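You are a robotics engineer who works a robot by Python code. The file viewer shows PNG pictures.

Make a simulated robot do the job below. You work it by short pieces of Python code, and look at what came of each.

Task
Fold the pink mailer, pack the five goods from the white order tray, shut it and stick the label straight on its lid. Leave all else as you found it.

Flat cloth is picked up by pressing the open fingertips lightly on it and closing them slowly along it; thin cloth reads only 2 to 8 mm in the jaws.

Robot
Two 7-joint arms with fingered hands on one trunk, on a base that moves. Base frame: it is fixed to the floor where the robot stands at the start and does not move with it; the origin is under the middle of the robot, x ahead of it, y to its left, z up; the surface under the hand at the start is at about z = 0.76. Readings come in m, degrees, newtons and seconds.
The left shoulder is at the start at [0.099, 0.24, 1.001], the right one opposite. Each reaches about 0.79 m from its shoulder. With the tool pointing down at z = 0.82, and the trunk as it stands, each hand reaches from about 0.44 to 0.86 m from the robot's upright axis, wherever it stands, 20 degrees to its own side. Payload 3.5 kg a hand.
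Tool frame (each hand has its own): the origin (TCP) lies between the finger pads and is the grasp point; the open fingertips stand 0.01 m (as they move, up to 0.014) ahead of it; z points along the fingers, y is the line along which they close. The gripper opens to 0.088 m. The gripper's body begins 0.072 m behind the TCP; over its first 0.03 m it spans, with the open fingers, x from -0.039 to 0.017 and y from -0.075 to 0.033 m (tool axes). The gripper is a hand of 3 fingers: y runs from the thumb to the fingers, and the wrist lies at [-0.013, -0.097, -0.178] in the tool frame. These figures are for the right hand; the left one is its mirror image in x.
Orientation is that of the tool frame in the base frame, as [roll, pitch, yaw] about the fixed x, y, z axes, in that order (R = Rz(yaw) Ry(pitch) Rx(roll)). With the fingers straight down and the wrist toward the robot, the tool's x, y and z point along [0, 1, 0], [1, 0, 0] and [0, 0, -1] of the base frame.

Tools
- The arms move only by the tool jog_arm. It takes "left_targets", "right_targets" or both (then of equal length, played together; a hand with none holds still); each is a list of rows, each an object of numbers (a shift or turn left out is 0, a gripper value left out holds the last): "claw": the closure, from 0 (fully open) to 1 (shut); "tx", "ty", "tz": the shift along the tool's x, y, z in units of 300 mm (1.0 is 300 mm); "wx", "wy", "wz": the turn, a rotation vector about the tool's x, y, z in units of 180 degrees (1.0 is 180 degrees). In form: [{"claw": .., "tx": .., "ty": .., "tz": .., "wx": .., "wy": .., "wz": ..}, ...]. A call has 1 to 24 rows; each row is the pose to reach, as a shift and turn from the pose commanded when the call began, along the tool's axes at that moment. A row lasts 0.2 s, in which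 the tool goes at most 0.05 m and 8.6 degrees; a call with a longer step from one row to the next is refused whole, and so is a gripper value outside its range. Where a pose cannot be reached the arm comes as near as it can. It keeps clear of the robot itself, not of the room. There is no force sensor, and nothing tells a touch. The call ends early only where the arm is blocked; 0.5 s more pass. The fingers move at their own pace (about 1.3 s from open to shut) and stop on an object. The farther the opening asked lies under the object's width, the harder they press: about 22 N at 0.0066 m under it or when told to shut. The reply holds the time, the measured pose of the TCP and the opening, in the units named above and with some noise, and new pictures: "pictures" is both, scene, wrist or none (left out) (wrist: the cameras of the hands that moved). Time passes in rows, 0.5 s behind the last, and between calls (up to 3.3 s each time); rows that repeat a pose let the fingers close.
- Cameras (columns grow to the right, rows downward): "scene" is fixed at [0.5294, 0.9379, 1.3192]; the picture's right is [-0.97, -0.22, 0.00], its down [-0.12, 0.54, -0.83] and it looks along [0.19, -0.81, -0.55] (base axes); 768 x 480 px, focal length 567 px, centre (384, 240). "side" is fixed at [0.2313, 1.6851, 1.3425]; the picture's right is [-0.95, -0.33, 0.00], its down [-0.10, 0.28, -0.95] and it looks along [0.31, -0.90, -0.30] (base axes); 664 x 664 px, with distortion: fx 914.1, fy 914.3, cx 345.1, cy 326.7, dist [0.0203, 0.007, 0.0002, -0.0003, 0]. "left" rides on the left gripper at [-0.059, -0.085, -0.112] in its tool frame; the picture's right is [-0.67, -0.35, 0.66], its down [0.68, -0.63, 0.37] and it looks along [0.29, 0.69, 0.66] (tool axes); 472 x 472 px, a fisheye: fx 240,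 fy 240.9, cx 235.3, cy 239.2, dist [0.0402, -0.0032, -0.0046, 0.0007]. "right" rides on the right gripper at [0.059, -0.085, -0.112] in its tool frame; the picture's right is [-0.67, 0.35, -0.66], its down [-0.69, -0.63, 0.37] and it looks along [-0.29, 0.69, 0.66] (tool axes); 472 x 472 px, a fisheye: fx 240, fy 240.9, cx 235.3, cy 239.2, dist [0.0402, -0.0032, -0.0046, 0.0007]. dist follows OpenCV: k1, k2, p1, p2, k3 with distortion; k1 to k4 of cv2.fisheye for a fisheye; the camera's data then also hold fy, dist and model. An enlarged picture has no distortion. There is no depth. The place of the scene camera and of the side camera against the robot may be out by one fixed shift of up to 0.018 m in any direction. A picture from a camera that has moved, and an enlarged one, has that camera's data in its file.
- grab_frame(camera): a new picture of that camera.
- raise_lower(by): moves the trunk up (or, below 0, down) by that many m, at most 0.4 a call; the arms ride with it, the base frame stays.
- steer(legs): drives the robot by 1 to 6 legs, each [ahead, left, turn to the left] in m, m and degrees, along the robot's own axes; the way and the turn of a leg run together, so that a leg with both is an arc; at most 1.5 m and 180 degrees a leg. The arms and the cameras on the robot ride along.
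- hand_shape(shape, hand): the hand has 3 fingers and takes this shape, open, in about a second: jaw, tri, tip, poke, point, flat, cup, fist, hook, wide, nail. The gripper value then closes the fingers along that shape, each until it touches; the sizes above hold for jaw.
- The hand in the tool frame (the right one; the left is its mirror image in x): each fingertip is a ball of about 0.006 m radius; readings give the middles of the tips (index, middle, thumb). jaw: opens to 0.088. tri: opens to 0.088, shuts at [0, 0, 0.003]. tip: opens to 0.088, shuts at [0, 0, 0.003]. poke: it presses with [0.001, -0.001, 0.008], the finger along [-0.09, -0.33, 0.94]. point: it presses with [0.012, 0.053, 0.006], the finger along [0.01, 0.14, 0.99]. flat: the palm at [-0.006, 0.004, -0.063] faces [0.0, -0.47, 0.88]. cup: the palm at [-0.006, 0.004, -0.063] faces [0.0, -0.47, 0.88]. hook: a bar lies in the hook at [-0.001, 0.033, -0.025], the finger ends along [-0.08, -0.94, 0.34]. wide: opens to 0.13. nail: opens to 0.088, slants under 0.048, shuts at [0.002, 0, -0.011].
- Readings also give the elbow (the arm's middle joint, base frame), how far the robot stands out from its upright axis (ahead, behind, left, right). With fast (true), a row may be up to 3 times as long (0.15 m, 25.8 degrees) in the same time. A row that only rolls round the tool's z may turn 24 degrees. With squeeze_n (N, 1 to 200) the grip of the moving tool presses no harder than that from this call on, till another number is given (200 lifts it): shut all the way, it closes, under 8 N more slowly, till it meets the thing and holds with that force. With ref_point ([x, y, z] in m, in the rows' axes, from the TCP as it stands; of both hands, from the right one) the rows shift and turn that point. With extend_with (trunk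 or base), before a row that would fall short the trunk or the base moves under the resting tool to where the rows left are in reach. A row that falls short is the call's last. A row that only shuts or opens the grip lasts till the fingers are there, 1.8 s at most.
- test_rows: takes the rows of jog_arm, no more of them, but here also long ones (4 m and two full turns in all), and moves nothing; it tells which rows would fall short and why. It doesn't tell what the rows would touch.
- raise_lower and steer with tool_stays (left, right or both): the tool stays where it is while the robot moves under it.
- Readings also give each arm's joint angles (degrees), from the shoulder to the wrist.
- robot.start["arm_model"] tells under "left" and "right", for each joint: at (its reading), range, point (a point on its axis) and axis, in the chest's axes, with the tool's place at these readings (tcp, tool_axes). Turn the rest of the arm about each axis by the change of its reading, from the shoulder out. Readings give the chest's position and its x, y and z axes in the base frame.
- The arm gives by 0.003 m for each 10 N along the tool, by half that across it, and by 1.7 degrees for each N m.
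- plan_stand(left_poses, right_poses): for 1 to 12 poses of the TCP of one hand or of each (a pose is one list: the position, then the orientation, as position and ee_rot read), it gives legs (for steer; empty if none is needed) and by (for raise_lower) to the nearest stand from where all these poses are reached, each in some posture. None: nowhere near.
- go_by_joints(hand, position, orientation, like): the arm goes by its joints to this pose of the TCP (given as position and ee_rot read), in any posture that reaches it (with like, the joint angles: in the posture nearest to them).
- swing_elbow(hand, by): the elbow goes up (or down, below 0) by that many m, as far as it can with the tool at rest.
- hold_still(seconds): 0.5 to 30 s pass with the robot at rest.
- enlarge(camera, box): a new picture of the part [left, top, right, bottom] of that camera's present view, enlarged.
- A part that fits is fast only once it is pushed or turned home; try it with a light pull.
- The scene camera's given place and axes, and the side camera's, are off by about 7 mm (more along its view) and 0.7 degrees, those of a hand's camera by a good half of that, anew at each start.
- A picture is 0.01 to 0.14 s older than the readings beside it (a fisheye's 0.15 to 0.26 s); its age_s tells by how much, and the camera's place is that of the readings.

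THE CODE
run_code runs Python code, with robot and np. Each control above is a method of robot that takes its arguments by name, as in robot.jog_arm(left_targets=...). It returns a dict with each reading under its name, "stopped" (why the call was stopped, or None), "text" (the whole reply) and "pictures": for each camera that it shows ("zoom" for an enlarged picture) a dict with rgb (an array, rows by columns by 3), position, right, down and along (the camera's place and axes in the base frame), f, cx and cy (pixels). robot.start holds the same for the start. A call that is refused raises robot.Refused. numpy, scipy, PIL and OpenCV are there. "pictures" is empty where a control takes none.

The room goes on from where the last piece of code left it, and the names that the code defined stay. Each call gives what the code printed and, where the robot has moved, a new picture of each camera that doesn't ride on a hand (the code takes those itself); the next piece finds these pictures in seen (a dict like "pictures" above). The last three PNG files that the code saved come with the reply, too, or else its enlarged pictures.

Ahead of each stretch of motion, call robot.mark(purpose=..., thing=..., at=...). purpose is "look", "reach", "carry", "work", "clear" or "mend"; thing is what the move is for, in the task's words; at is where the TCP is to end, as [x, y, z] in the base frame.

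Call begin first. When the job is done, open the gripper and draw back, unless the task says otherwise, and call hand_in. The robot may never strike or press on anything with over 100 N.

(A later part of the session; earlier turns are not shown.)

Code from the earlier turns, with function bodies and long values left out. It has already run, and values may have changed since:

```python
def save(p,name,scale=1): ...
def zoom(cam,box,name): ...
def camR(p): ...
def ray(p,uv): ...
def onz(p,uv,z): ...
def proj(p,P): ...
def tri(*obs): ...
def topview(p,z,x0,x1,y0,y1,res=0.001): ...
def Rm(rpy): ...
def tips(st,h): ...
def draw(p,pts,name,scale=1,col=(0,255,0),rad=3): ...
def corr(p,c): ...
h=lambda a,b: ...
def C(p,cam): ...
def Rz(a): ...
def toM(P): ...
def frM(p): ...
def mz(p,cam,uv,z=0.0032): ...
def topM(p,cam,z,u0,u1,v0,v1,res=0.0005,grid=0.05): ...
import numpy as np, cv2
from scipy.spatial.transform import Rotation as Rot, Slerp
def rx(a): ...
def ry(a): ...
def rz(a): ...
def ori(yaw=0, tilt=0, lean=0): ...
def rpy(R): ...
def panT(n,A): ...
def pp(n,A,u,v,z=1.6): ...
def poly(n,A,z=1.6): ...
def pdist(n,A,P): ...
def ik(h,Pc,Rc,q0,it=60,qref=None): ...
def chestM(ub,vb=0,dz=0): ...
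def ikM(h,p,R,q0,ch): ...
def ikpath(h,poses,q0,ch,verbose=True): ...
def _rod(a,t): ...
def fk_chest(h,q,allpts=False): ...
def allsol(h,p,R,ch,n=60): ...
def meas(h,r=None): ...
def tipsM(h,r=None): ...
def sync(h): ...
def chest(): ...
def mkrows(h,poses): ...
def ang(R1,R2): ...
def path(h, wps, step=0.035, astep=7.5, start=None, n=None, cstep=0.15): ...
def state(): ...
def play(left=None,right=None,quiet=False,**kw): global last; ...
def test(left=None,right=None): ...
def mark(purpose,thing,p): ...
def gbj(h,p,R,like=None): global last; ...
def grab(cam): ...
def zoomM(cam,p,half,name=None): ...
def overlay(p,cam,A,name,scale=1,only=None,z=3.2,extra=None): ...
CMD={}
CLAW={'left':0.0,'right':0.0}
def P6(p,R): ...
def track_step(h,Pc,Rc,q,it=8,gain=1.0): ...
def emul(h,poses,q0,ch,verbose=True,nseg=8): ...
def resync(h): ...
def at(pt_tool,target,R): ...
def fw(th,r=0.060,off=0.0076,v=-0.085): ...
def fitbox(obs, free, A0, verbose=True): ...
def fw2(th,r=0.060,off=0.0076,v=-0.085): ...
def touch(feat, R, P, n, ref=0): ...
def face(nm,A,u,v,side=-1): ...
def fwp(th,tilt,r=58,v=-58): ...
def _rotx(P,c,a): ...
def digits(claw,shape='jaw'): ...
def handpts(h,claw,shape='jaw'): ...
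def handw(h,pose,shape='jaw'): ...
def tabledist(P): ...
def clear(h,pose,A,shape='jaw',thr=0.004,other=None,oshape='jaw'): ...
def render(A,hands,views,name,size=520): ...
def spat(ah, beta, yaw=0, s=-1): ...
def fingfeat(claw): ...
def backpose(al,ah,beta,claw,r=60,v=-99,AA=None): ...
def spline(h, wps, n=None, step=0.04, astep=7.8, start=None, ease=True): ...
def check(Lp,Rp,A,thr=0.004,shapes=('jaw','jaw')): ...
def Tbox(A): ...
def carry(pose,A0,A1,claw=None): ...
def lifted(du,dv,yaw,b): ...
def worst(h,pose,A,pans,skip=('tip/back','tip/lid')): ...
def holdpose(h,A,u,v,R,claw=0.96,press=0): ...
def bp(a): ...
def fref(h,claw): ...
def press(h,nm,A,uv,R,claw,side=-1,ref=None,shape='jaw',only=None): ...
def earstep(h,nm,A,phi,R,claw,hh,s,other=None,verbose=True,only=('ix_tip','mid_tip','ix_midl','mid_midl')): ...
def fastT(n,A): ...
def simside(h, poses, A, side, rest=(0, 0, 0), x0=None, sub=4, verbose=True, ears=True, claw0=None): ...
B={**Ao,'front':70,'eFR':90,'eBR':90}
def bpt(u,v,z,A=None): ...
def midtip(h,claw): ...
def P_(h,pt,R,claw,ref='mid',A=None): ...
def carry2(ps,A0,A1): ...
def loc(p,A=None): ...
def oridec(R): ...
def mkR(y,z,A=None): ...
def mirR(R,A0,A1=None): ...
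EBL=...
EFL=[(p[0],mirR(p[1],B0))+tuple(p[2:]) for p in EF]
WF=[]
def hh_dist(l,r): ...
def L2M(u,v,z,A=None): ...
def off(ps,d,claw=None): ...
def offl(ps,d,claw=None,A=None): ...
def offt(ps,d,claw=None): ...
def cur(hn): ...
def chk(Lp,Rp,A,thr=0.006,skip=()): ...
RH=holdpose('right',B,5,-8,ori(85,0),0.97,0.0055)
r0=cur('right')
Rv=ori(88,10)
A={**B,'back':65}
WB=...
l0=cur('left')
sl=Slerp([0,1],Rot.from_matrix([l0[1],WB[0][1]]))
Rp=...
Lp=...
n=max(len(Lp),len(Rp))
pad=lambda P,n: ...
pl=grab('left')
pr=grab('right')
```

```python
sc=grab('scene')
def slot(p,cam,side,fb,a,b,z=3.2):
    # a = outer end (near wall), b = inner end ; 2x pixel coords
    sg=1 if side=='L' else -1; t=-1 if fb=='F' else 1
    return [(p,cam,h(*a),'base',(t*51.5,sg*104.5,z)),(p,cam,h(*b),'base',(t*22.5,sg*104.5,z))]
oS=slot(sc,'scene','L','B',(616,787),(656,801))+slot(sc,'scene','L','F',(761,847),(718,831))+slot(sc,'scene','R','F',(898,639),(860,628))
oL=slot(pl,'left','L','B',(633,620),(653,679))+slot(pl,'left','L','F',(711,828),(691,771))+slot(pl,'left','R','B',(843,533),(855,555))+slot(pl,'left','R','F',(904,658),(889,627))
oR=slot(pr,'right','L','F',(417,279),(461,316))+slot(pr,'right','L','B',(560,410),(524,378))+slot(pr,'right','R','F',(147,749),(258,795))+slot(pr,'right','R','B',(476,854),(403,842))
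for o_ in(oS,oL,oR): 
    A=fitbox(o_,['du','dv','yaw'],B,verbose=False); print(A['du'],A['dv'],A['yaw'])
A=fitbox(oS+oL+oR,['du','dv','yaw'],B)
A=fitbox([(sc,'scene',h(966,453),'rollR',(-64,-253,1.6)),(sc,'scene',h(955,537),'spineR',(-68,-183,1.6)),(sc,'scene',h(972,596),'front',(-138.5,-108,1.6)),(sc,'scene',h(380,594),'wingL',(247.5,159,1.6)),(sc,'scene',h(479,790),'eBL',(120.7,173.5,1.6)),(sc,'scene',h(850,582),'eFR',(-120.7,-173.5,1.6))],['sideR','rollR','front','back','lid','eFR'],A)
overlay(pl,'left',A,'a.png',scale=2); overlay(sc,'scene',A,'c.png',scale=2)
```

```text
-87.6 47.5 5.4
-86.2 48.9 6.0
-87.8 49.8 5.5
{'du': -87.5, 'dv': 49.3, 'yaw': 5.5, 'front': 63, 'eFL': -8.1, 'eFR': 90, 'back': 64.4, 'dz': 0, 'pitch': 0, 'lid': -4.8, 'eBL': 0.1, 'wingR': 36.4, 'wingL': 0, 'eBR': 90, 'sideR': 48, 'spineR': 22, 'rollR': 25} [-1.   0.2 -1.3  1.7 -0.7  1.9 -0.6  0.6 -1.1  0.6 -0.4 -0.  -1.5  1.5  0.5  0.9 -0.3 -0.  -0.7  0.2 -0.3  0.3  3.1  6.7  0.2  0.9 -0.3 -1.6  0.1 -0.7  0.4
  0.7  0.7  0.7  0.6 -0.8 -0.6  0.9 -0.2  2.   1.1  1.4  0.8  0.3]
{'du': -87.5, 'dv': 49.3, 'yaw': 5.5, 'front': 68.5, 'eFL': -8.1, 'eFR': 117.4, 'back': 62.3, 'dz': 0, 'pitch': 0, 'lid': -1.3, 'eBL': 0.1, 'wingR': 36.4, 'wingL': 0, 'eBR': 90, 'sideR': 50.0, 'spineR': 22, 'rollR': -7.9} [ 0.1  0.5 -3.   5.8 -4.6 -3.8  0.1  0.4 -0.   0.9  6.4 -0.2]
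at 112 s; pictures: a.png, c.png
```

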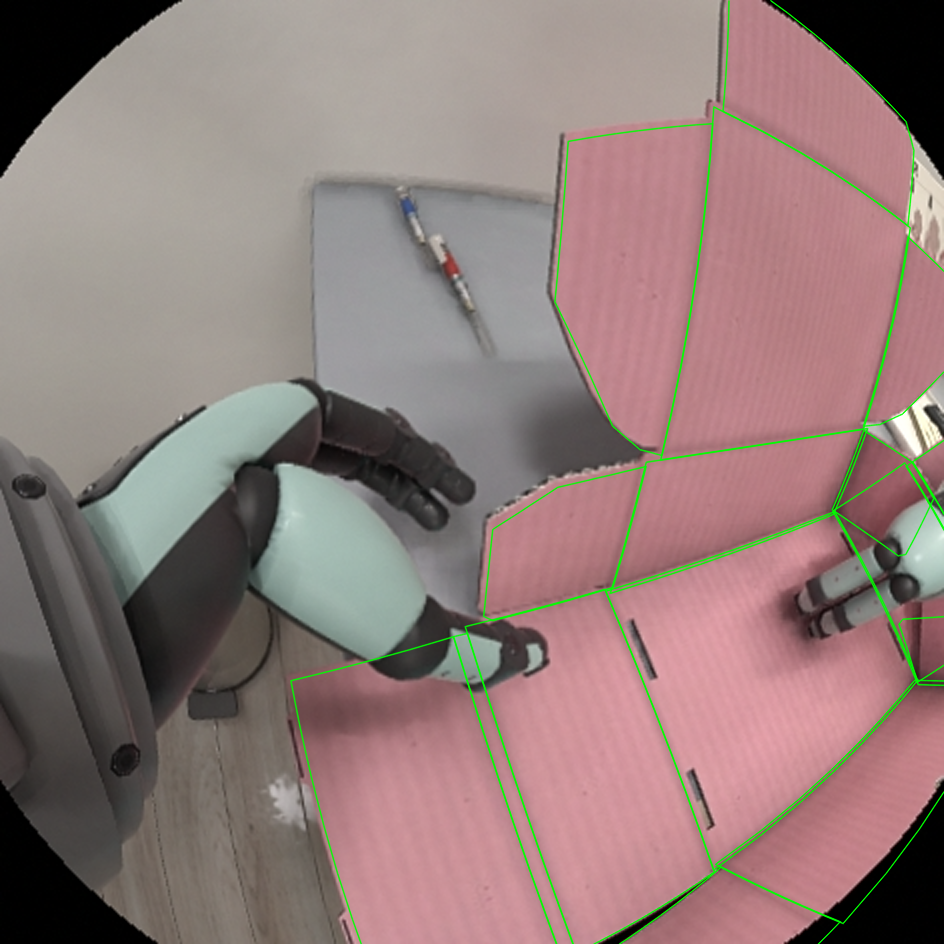

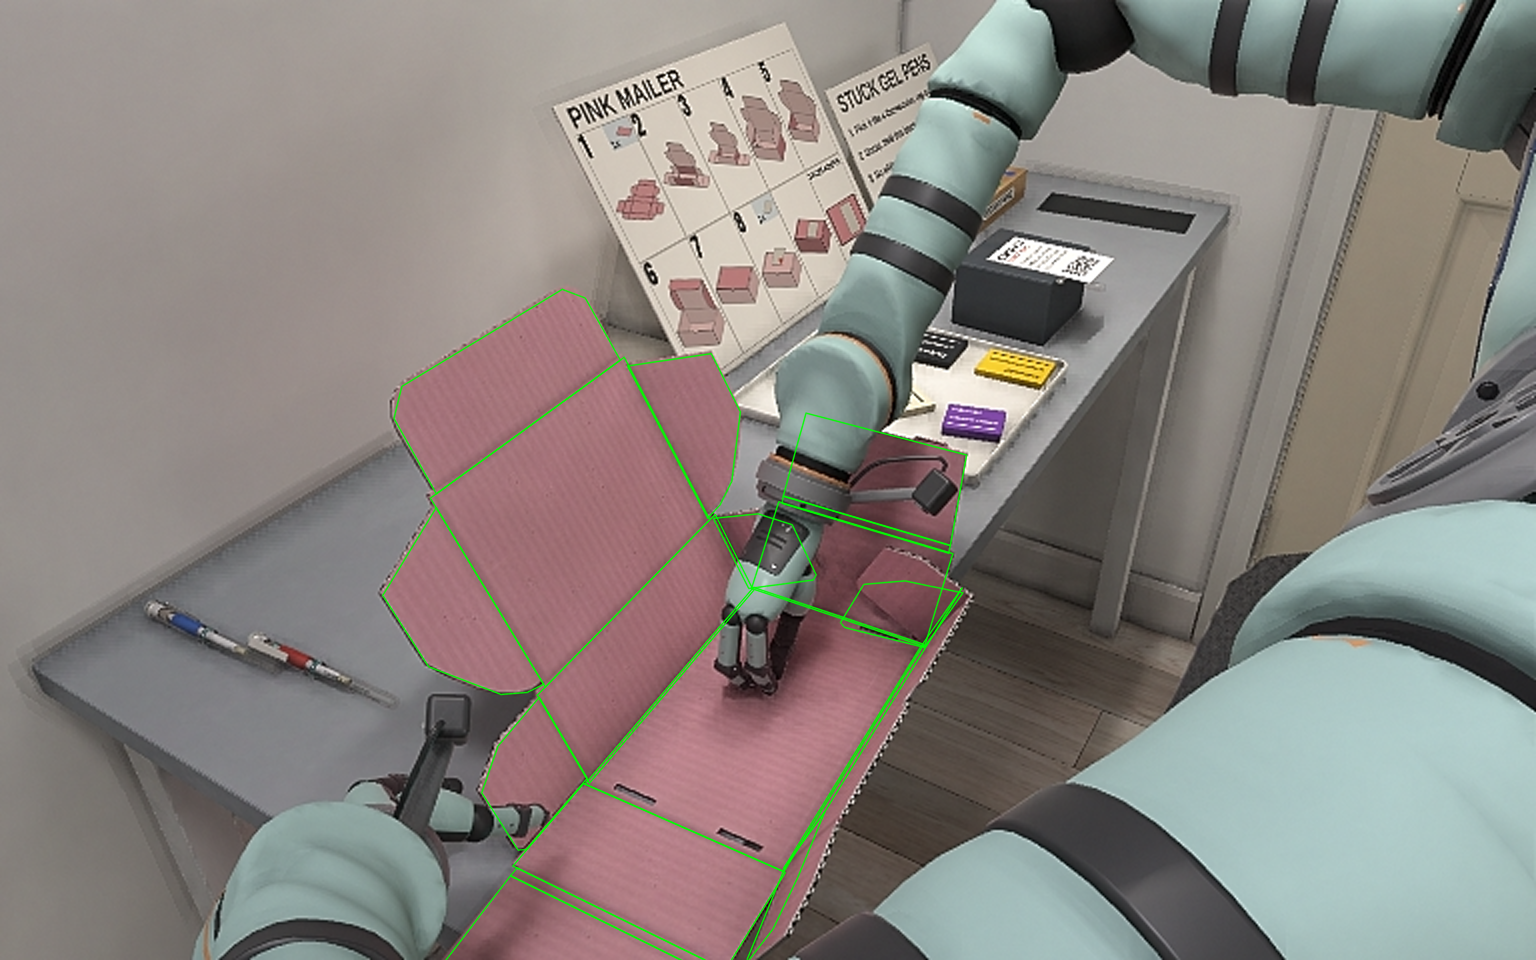

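```python
B1=dict(B); B.update(du=-87.5,dv=49.3,yaw=5.5,front=64,back=63,lid=-2.5,eFR=88,sideR=46,spineR=12,rollR=10)
resync('left')
dR=rz(B['yaw']-B1['yaw'])
EB2=[(-14,mkR([0.95,-0.05,-0.3],[-0.2,-0.78,-0.58]),0.4,33,54),(12,mkR([0.97,-0.05,-0.2],[-0.13,-0.76,-0.62]),0.4,25,54),(45,mkR([1,-0.05,-0.03],[-0.05,-0.73,-0.68]),0.43,19,53)]+[(p[0],dR@p[1],p[2],p[3],52) for p in EBL[3:]]
RHc=cur('right')
WB=[]; AB=[]
for phi,R,c,hh,s in EB2:
    A={**B,'back':64 if phi<30 else 68 if phi<110 else 65,'eBL':phi}; AB.append(A)
    WB.append(earstep('left','eBL',A,phi,R,c,hh,s))
Lp=spline('left',WB,step=0.018,astep=6)
print(len(Lp)); chk(WB,None,AB,0.01,skip=('eBL',))
chk(Lp[:4],None,B,0.01)
test(left=Lp)
```

```text
-14 [-0.03   0.216  0.035] ix_tip (38.0, 49.5) {}
12 [-0.054  0.217  0.034] ix_tip (30.0, 50.5) {}
45 [-0.083  0.206  0.034] ix_tip (24.0, 51.5) {}
78 [-0.097  0.183  0.034] ix_tip (20.0, 54.5) {}
100 [-0.095  0.163  0.035] ix_tip (19.0, 56.5) {}
122 [-0.082  0.141  0.037] ix_tip (19.0, 57.5) {}
144 [-0.064  0.122  0.033] ix_tip (19.0, 58.5) {}
160 [-0.05   0.113  0.03 ] ix_midl (34.0, 57.5) {}
172 [-0.04   0.109  0.026] mid_midl (33.0, 42.5) {}
14
0 L [ 73 160  35]  | R [  8 -21   8] base:ix_tip -5 table:ix_tip -2 | 
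1 L [ 49 164  34]  | R [  8 -21   8]  | 
2 L [ 20 156  34]  | R [  8 -21   8]  | 
3 L [  4 134  34]  | R [  8 -21   8]  | 
4 L [  3 114  35]  | R [  8 -21   8]  | 
5 L [15 90 37]  | R [  8 -21   8]  | 
6 L [30 71 33]  | R [  8 -21   8]  | 
7 L [43 60 30]  | R [  8 -21   8]  | 
8 L [53 55 26] base:th_tip 10 back:mid_midl 6 | R [  8 -21   8]  | 
0 L [ 75 167  41]  | R [  8 -21   8] base:ix_tip -5 table:ix_tip -2 | 
1 L [ 73 160  34]  | R [  8 -21   8]  | 
2 L [ 56 163  34] eBL:ix_tip -4 | R [  8 -21   8]  | 
3 L [ 37 163  34] eBL:mid_midl -3 | R [  8 -21   8]  | 
every row is in reach
left fingertips at the last pose, as now bent (base frame): [[0.74, 0.424, 0.795], [0.744, 0.439, 0.794], [0.682, 0.441, 0.771]]
at 112 s; pictures: scene, side
```

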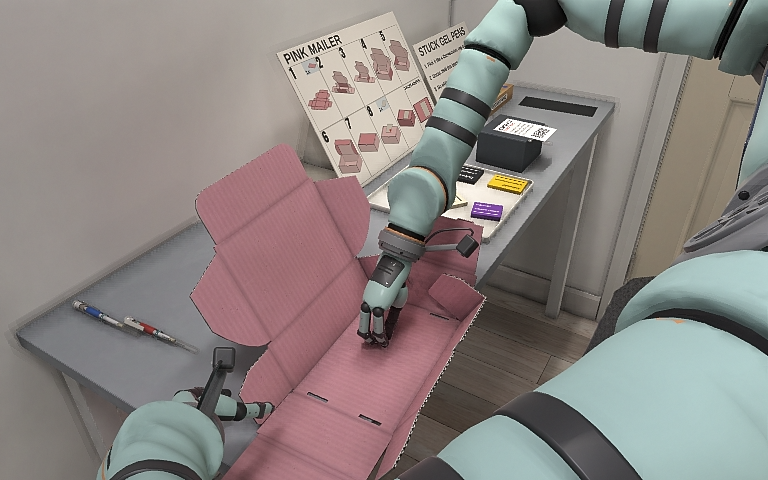

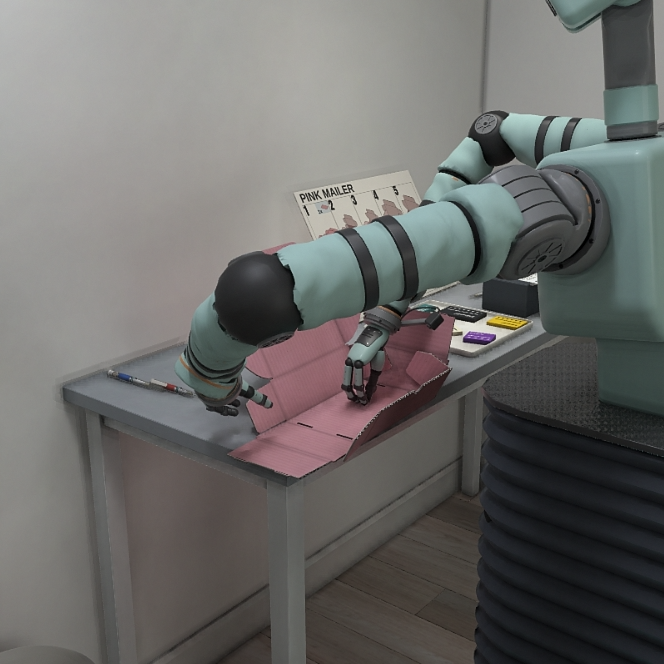

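```python
for i,p in enumerate(Lp): print(i,np.round(loc(p[0])),end='; ')
mark('work','back-left ear of the pink mailer',Lp[-1][0])
r=play(left=Lp[:10])
pl=grab('left'); pr=grab('right')
overlay(pl,'left',AB[5],'a.png',scale=2); overlay(pr,'right',AB[5],'b.png',scale=2)
```

```text
0 [ 75. 167.  41.]; 1 [ 73. 160.  34.]; 2 [ 56. 163.  34.]; 3 [ 37. 163.  34.]; 4 [ 21. 156.  34.]; 5 [  8. 145.  34.]; 6 [  3. 129.  35.]; 7 [  3. 112.  35.]; 8 [  8. 100.  36.]; 9 [15. 90. 37.]; 10 [22. 80. 35.]; 11 [30. 71. 34.]; 12 [39. 63. 31.]; 13 [53. 55. 26.]; left p [-80.9 137.4  35.6] dev [ 0.2 -2.7 -0.9] rot dev 0.4 w 0.0224 q [68.8, 65.1, -108.7, 124.3, 133.3, 62.7, -49.0] elb [-0.25  0.45  0.33] 
    tips [[-63.2, 131.6, 40.2], [-63.8, 143.9, 33.0], [-96.6, 135.9, 28.9]]
right p [-75.3  30.   10. ] dev [2.  1.  2.3] rot dev 0.2 w 0.0046 q [103.5, 24.7, -126.2, 89.9, -4.8, 4.9, 98.0] elb [-0.14 -0.24  0.41] 
    tips [[-79.8, 34.7, 7.6], [-66.0, 33.6, 8.8], [-76.0, 27.9, 10.2]]
at 115 s; pictures: scene, side, a.png, b.png
```

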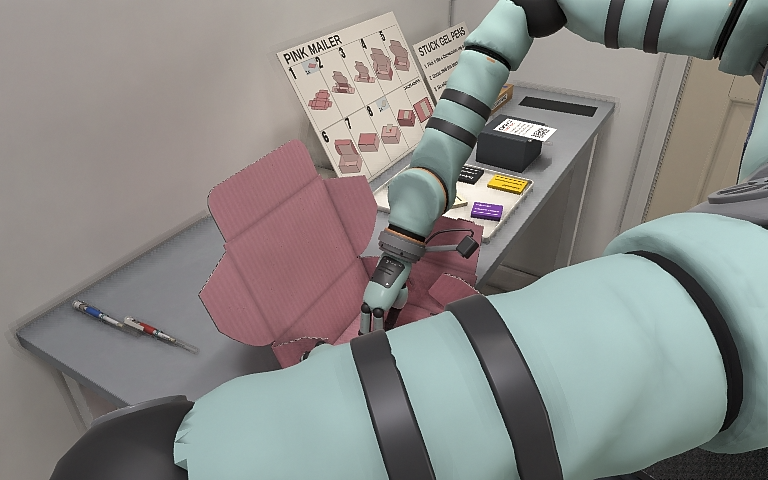

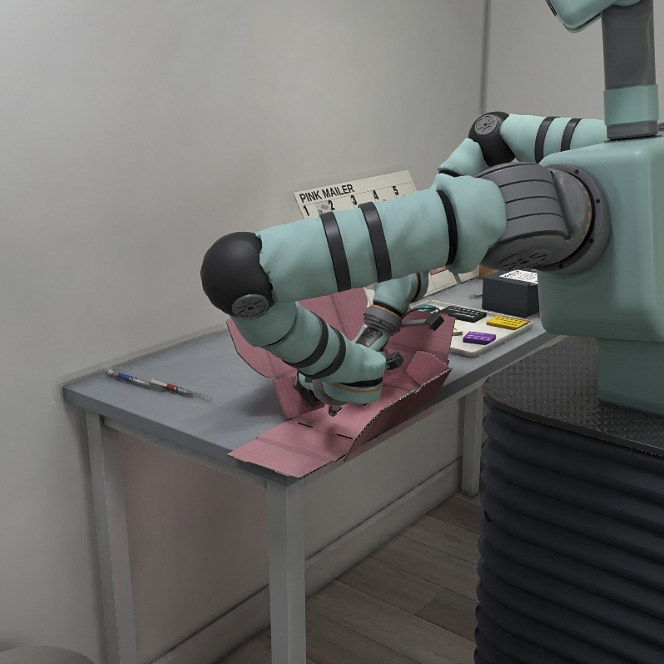

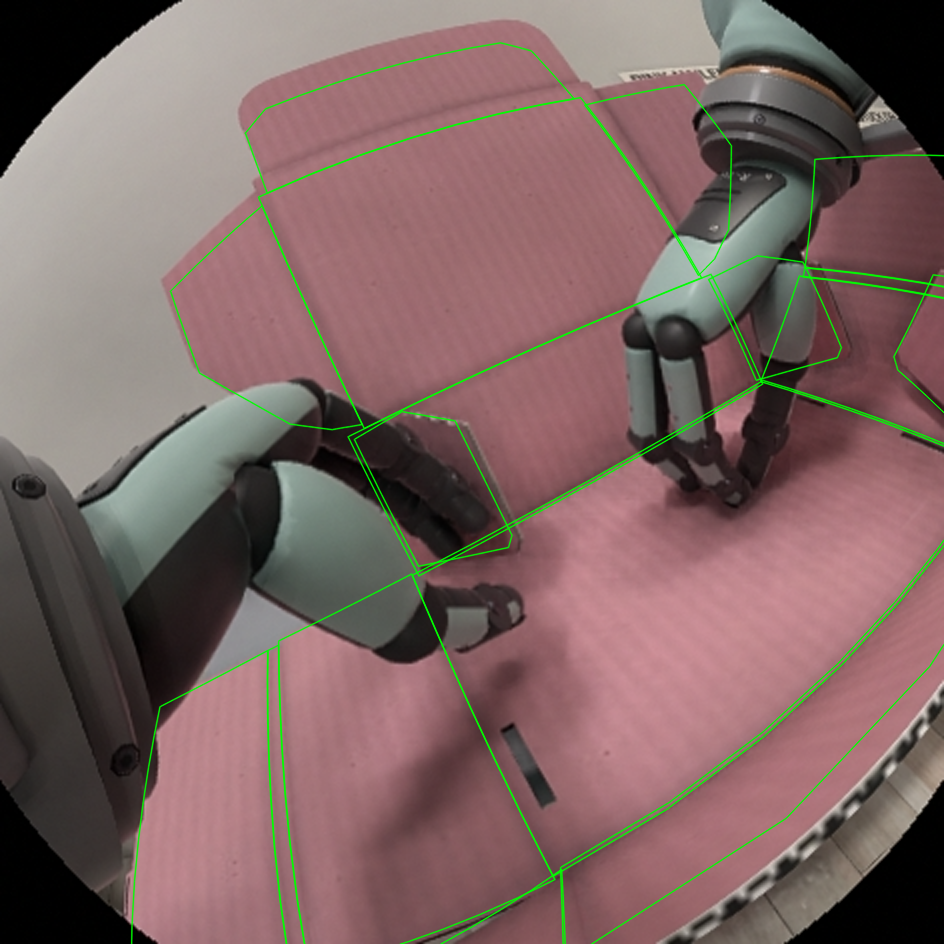

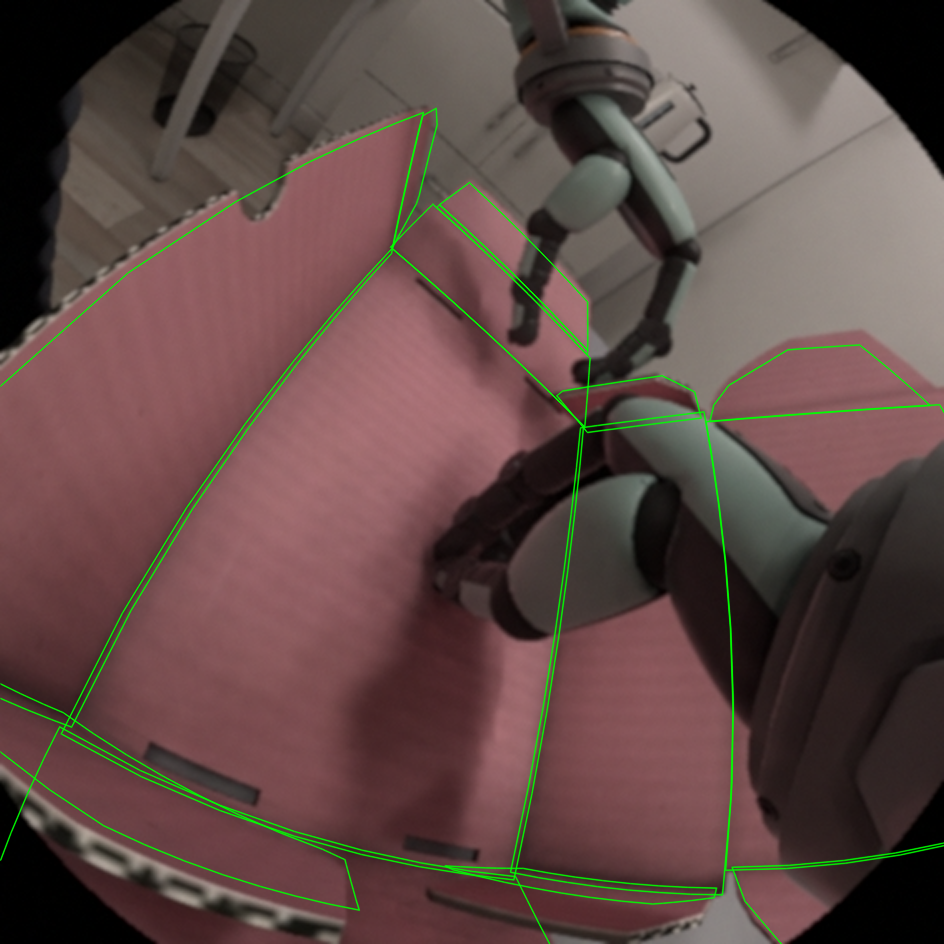

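```python
r=play(left=Lp[10:])
pl=grab('left'); pr=grab('right')
overlay(pl,'left',AB[-1],'a.png',scale=2); overlay(pr,'right',AB[-1],'b.png',scale=2)
```

```text
left p [-39.5 108.9  25.7] dev [ 0.4 -0.4 -0.2] rot dev 0.7 w 0.0078 q [75.3, 45.7, -107.4, 117.4, 146.0, 97.5, -76.8] elb [-0.19  0.37  0.31] 
    tips [[-28.5, 105.3, 27.1], [-28.5, 118.8, 23.7], [-48.9, 106.5, 20.2]]
right p [-75.2  29.   12.8] dev [2.  0.  5.1] rot dev 0.2 w 0.0039 q [103.8, 24.7, -126.3, 89.9, -4.8, 4.9, 98.0] elb [-0.14 -0.24  0.41] 
    tips [[-79.9, 36.8, 9.6], [-65.3, 35.7, 9.5], [-77.5, 21.3, 10.0]]
at 116 s; pictures: scene, side, a.png, b.png
```

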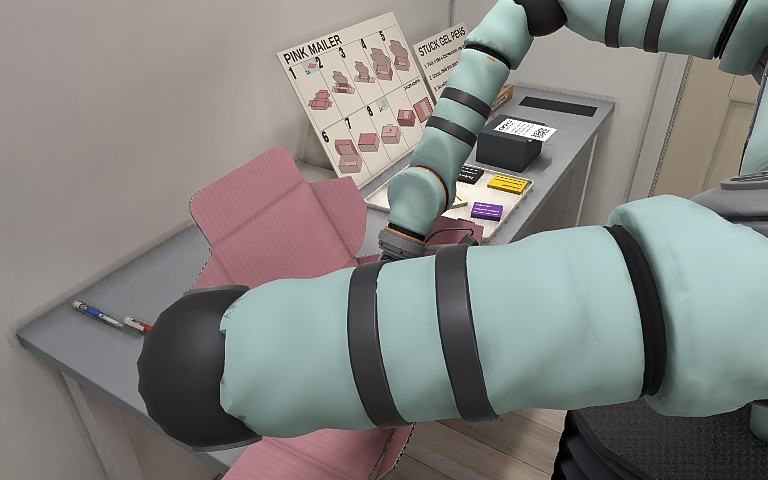

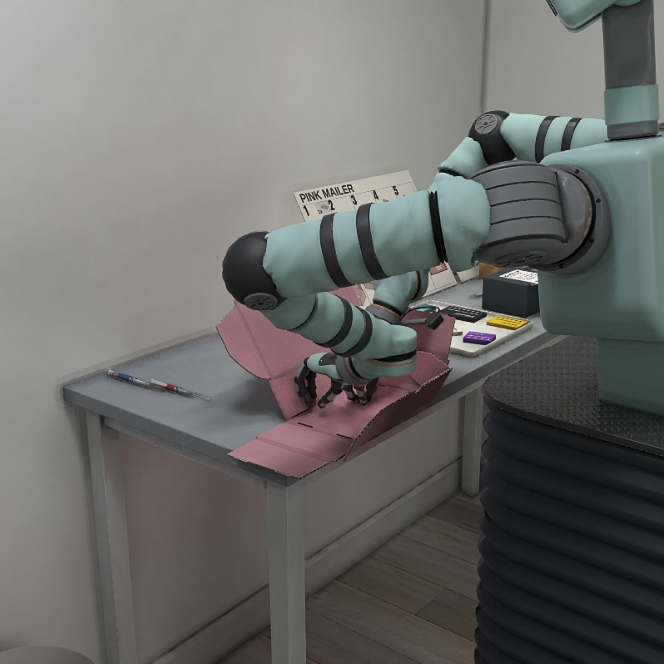

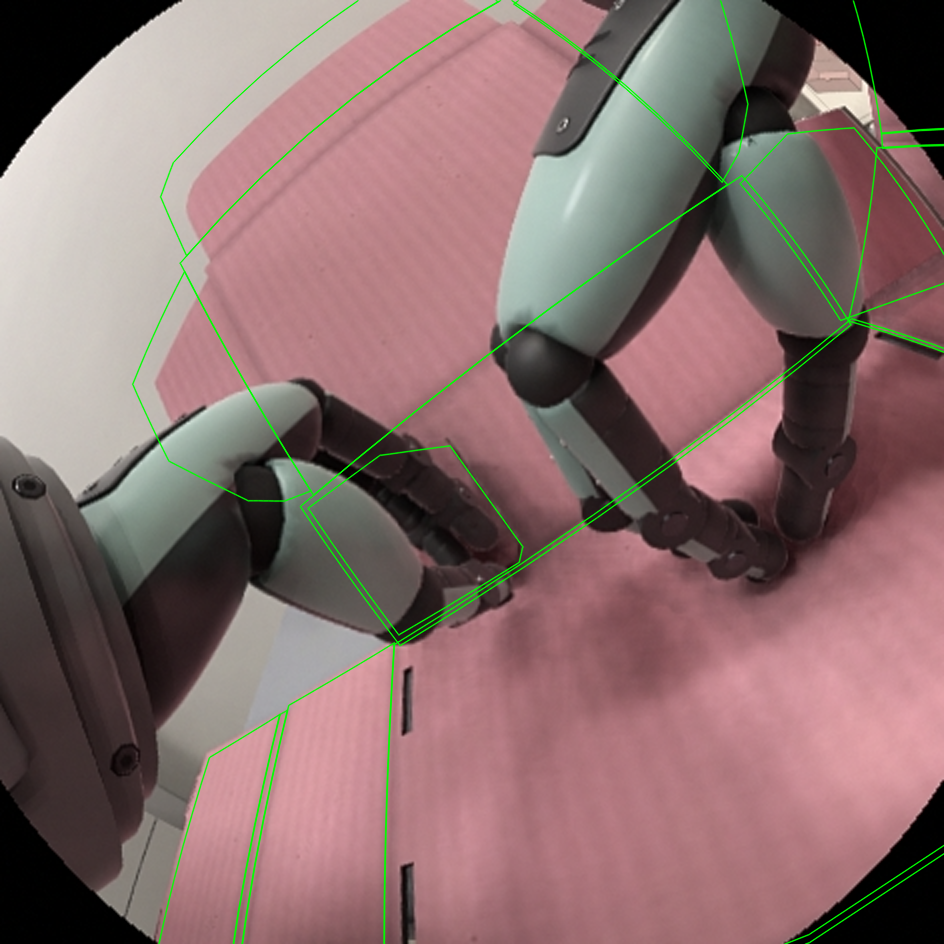

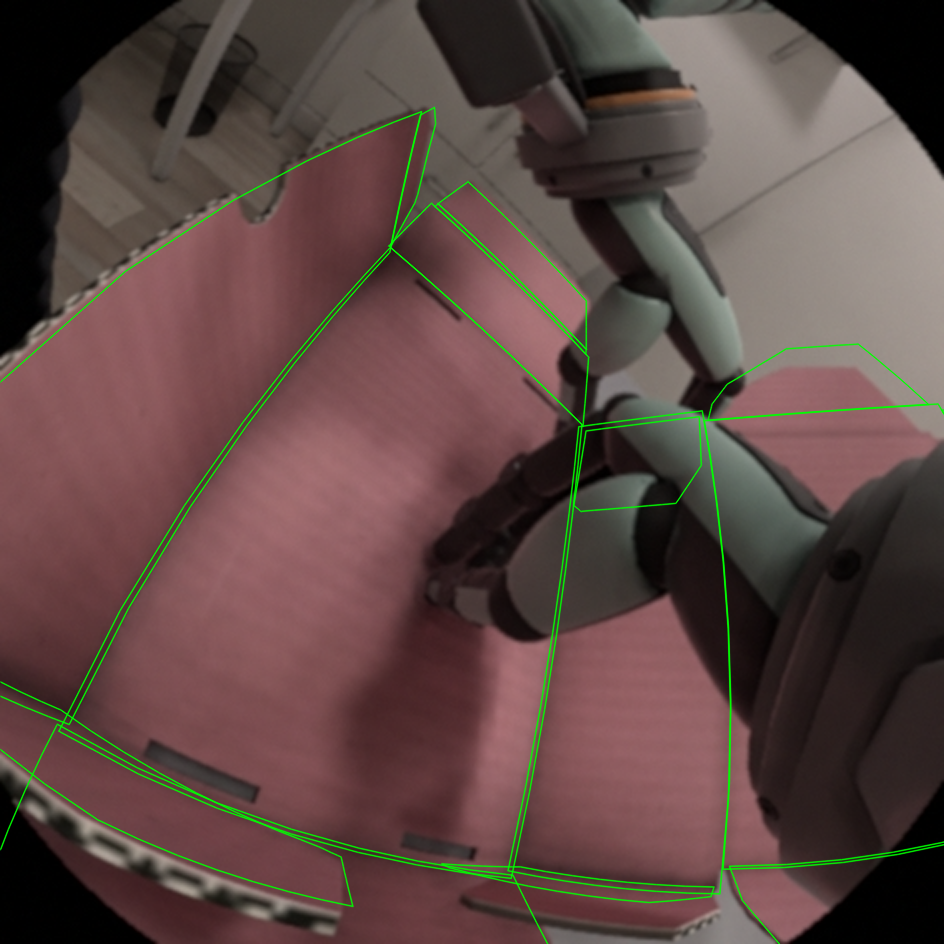

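```python
B.update(eBL=90,back=62)
RHc=cur('right'); WF=[]; AF=[]
for phi,R,c,hh,s in EFL:
    A={**B,'front':64 if phi<10 else 70 if phi<120 else 64,'eFL':phi}; AF.append(A)
    WF.append(earstep('left','eFL',A,phi,dR@R,c,hh,s))
chk(WF,None,AF,0.008,skip=('eFL',))
l0=cur('left'); sl=Slerp([0,1],Rot.from_matrix([l0[1],WF[0][1]])); S_=lambda t:sl(t).as_matrix()
print(ang(l0[1],WF[0][1]))
Lp=spline('left',[(L2M(20,62,40),S_(0.06),0.9),(L2M(-12,85,58),S_(0.2),0.9),(L2M(-40,135,80),S_(0.45),0.9),(L2M(-85,185,80),S_(0.72),0.9),(L2M(-125,178,48),S_(0.93),0.9),offl(WF[0],(-6,4,5))],step=0.04)
chk(Lp,None,B,0.012); test(left=Lp+spline('left',WF,start=Lp[-1],step=0.04)[:10])
```

```text
-16 [-0.211  0.202  0.009] mid_tip (23.0, 50.5) {}
15 [-0.185  0.214  0.019] mid_midl (33.0, 46.5) {'mid_prox/eFL': 2}
50 [-0.154  0.209  0.026] mid_midl (57.0, 54.5) {'mid_prox/eFL': 0}
85 [-0.131  0.18   0.031] mid_midl (28.0, 63.5) {}
115 [-0.128  0.152  0.034] ix_midl (32.0, 54.5) {}
145 [-0.14   0.126  0.036] ix_tip (23.0, 50.5) {}
170 [-0.154  0.111  0.031] ix_tip (25.0, 52.5) {}
0 L [-108  164    9]  | R [  8 -21   8] base:ix_tip -5 table:ix_tip -2 | 
1 L [-81 174  19]  | R [  8 -21   8]  | 
2 L [-51 166  26]  | R [  8 -21   8]  | 
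3 L [-31 135  31]  | R [  8 -21   8]  | 
4 L [-30 106  34]  | R [  8 -21   8]  | 
5 L [-45  81  36]  | R [  8 -21   8]  | 
6 L [-61  68  31]  | R [  8 -21   8]  | 
92.1209874788589
0 L [20 62 40]  | R [  8 -21   8] base:ix_tip -5 table:ix_tip -2 | 
1 L [-1 74 51]  | R [  8 -21   8]  | 
2 L [-15  88  60]  | R [  8 -21   8]  | 
3 L [-24 104  69]  | R [  8 -21   8]  | 
4 L [-32 120  77]  | R [  8 -21   8]  | 
5 L [-41 136  80]  | R [  8 -21   8]  | 
6 L [-52 154  80]  | R [  8 -21   8]  | 
7 L [-66 172  80]  | R [  8 -21   8]  | 
8 L [-80 184  80]  | R [  8 -21   8]  | 
9 L [-96 185  78]  | R [  8 -21   8]  | 
10 L [-115  183   66]  | R [  8 -21   8]  | 
11 L [-125  178   48] eFL:mid_tip 8 | R [  8 -21   8]  | 
12 L [-114  168   14] eFL:mid_tip 9 | R [  8 -21   8]  | 
every row is in reach
left fingertips at the last pose, as now bent (base frame): [[0.631, 0.488, 0.798], [0.644, 0.484, 0.793], [0.637, 0.507, 0.789]]
at 116 s; pictures: scene, side
```

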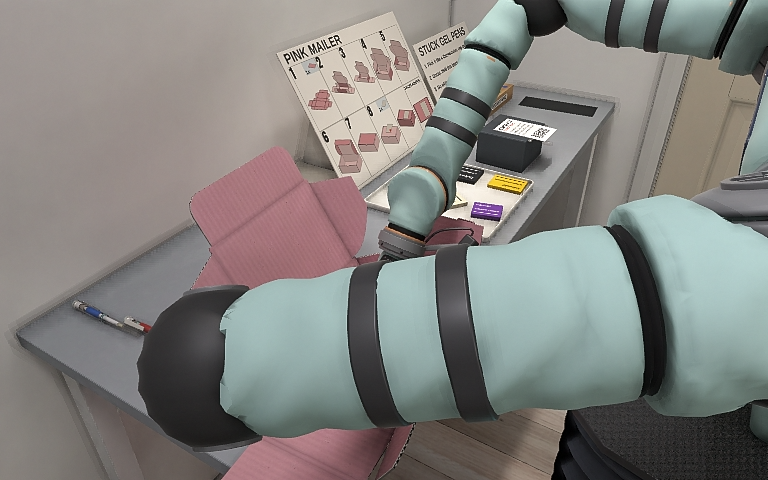

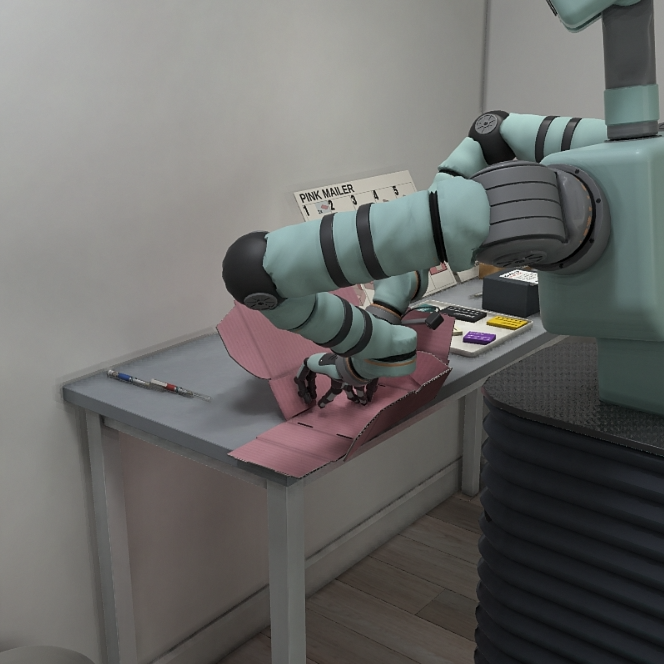

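```python
mark('reach','front-left ear of the pink mailer',Lp[-1][0])
r=play(left=Lp)
pl=grab('left'); pr=grab('right')
overlay(pl,'left',B,'a.png',scale=2); overlay(pr,'right',B,'b.png',scale=2)
```

```text
left p [-217.6  203.3   12.1] dev [-0.1 -2.3 -2.3] rot dev 0.4 w 0.0078 q [72.0, 78.2, -132.3, 135.9, 106.2, 47.3, -117.2] elb [-0.29  0.49  0.37] 
    tips [[-218.9, 191.9, 7.7], [-206.4, 193.8, 14.7], [-218.2, 214.0, 9.1]]
right p [-75.5  28.4  13. ] dev [ 1.7 -0.6  5.3] rot dev 0.4 w 0.0039 q [104.7, 24.8, -126.6, 90.5, -4.5, 4.8, 98.4] elb [-0.14 -0.24  0.41] 
    tips [[-80.1, 36.1, 9.7], [-65.8, 33.8, 9.8], [-75.9, 19.7, 9.7]]
at 120 s; pictures: scene, side, a.png, b.png
```

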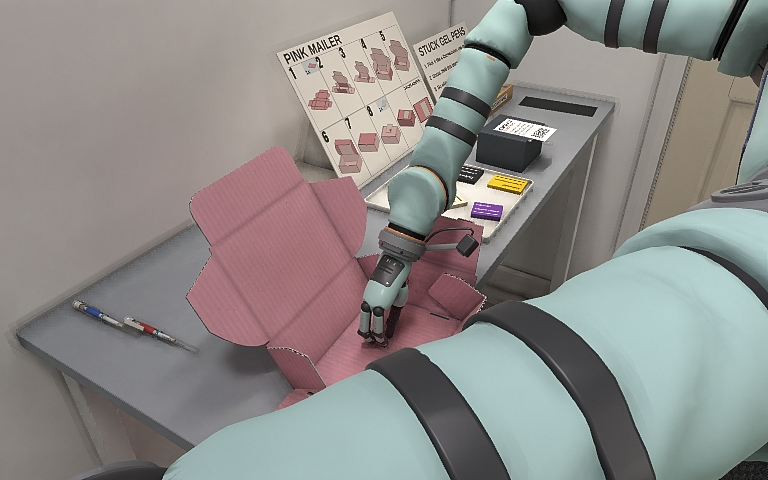

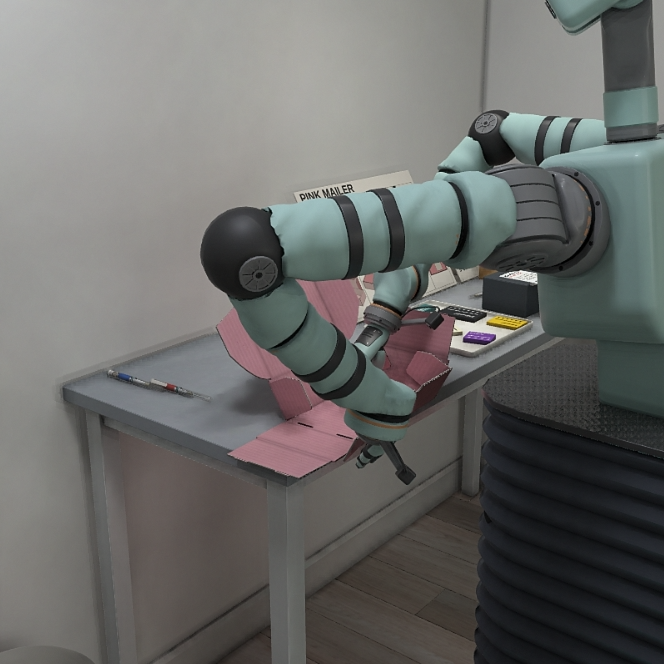

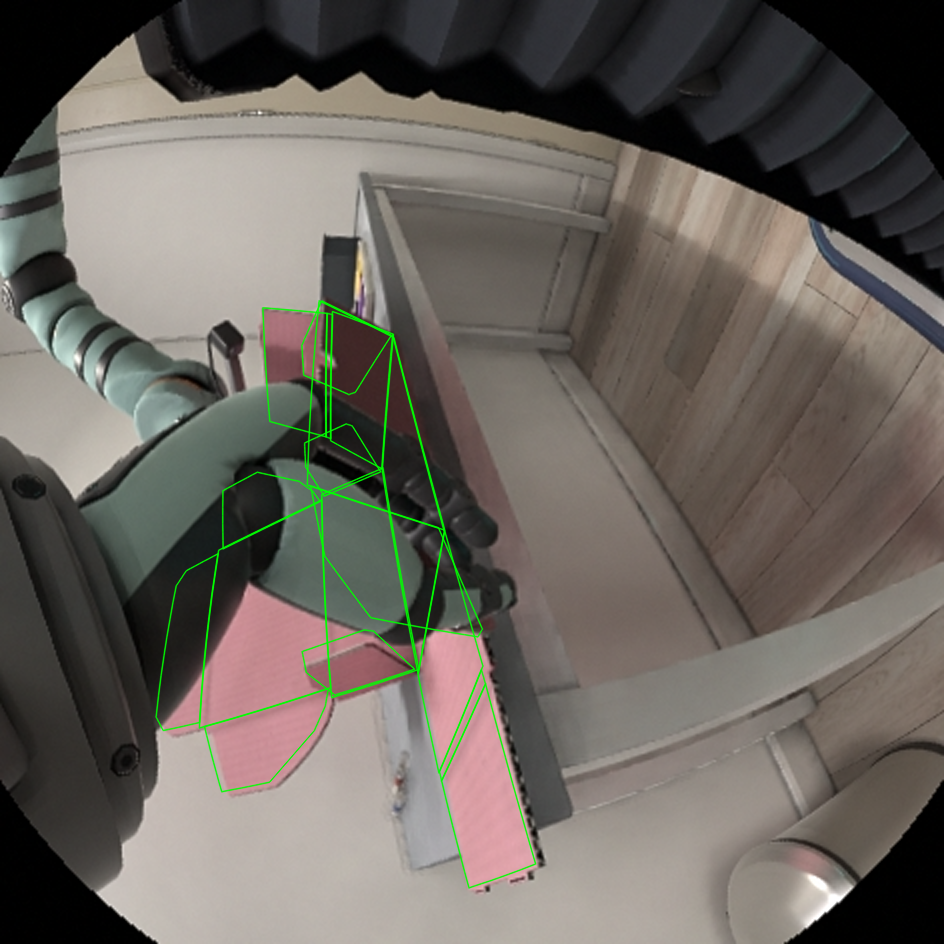

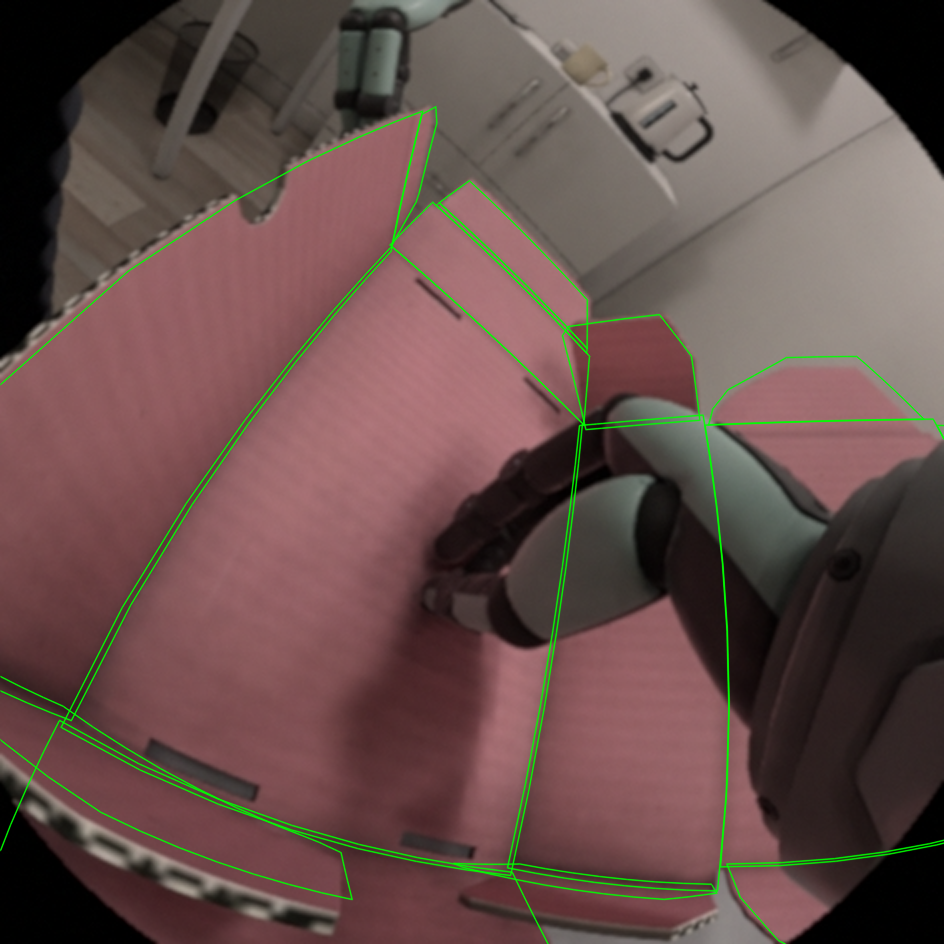

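```python
B.update(back=60.5,eBL=91)
WF2=[off(w,(0,0,2)) for w in WF]; WF2[0]=off(WF[0],(0,0,5))
Lp=spline('left',WF2,step=0.02,astep=6.5)
for i,p in enumerate(Lp): print(i,np.round(loc(p[0])),end='; ')
k=int(np.argmin([np.linalg.norm(p[0]-WF2[4][0]) for p in Lp]))+1
mark('work','front-left ear of the pink mailer',Lp[-1][0])
r=play(left=Lp[:k])
pl=grab('left'); pr=grab('right')
overlay(pl,'left',AF[4],'a.png',scale=2); overlay(pr,'right',AF[4],'b.png',scale=2)
```

```text
0 [-96. 168.  16.]; 1 [-79. 173.  22.]; 2 [-66. 171.  24.]; 3 [-55. 167.  27.]; 4 [-46. 163.  29.]; 5 [-38. 153.  31.]; 6 [-33. 142.  32.]; 7 [-31. 132.  34.]; 8 [-30. 122.  34.]; 9 [-30. 111.  35.]; 10 [-32. 101.  36.]; 11 [-37.  91.  37.]; 12 [-44.  82.  38.]; 13 [-52.  74.  37.]; 14 [-61.  68.  33.]; left p [-127.7  156.9   34.1] dev [ 0.4 -0.4 -1. ] rot dev 0.3 w 0.0091 q [83.2, 65.5, -126.8, 100.4, 27.1, 49.0, 19.1] elb [-0.23  0.44  0.38] 
    tips [[-130.8, 147.4, 36.6], [-116.3, 148.0, 35.2], [-131.0, 165.0, 27.2]]
right p [-73.1  28.8  13. ] dev [ 4.2 -0.2  5.3] rot dev 0.4 w 0.0032 q [104.1, 24.8, -126.4, 90.1, -4.7, 4.9, 98.1] elb [-0.14 -0.24  0.41] 
    tips [[-77.7, 36.5, 9.7], [-63.4, 34.2, 9.8], [-73.1, 21.7, 10.6]]
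at 123 s; pictures: scene, side, a.png, b.png
```

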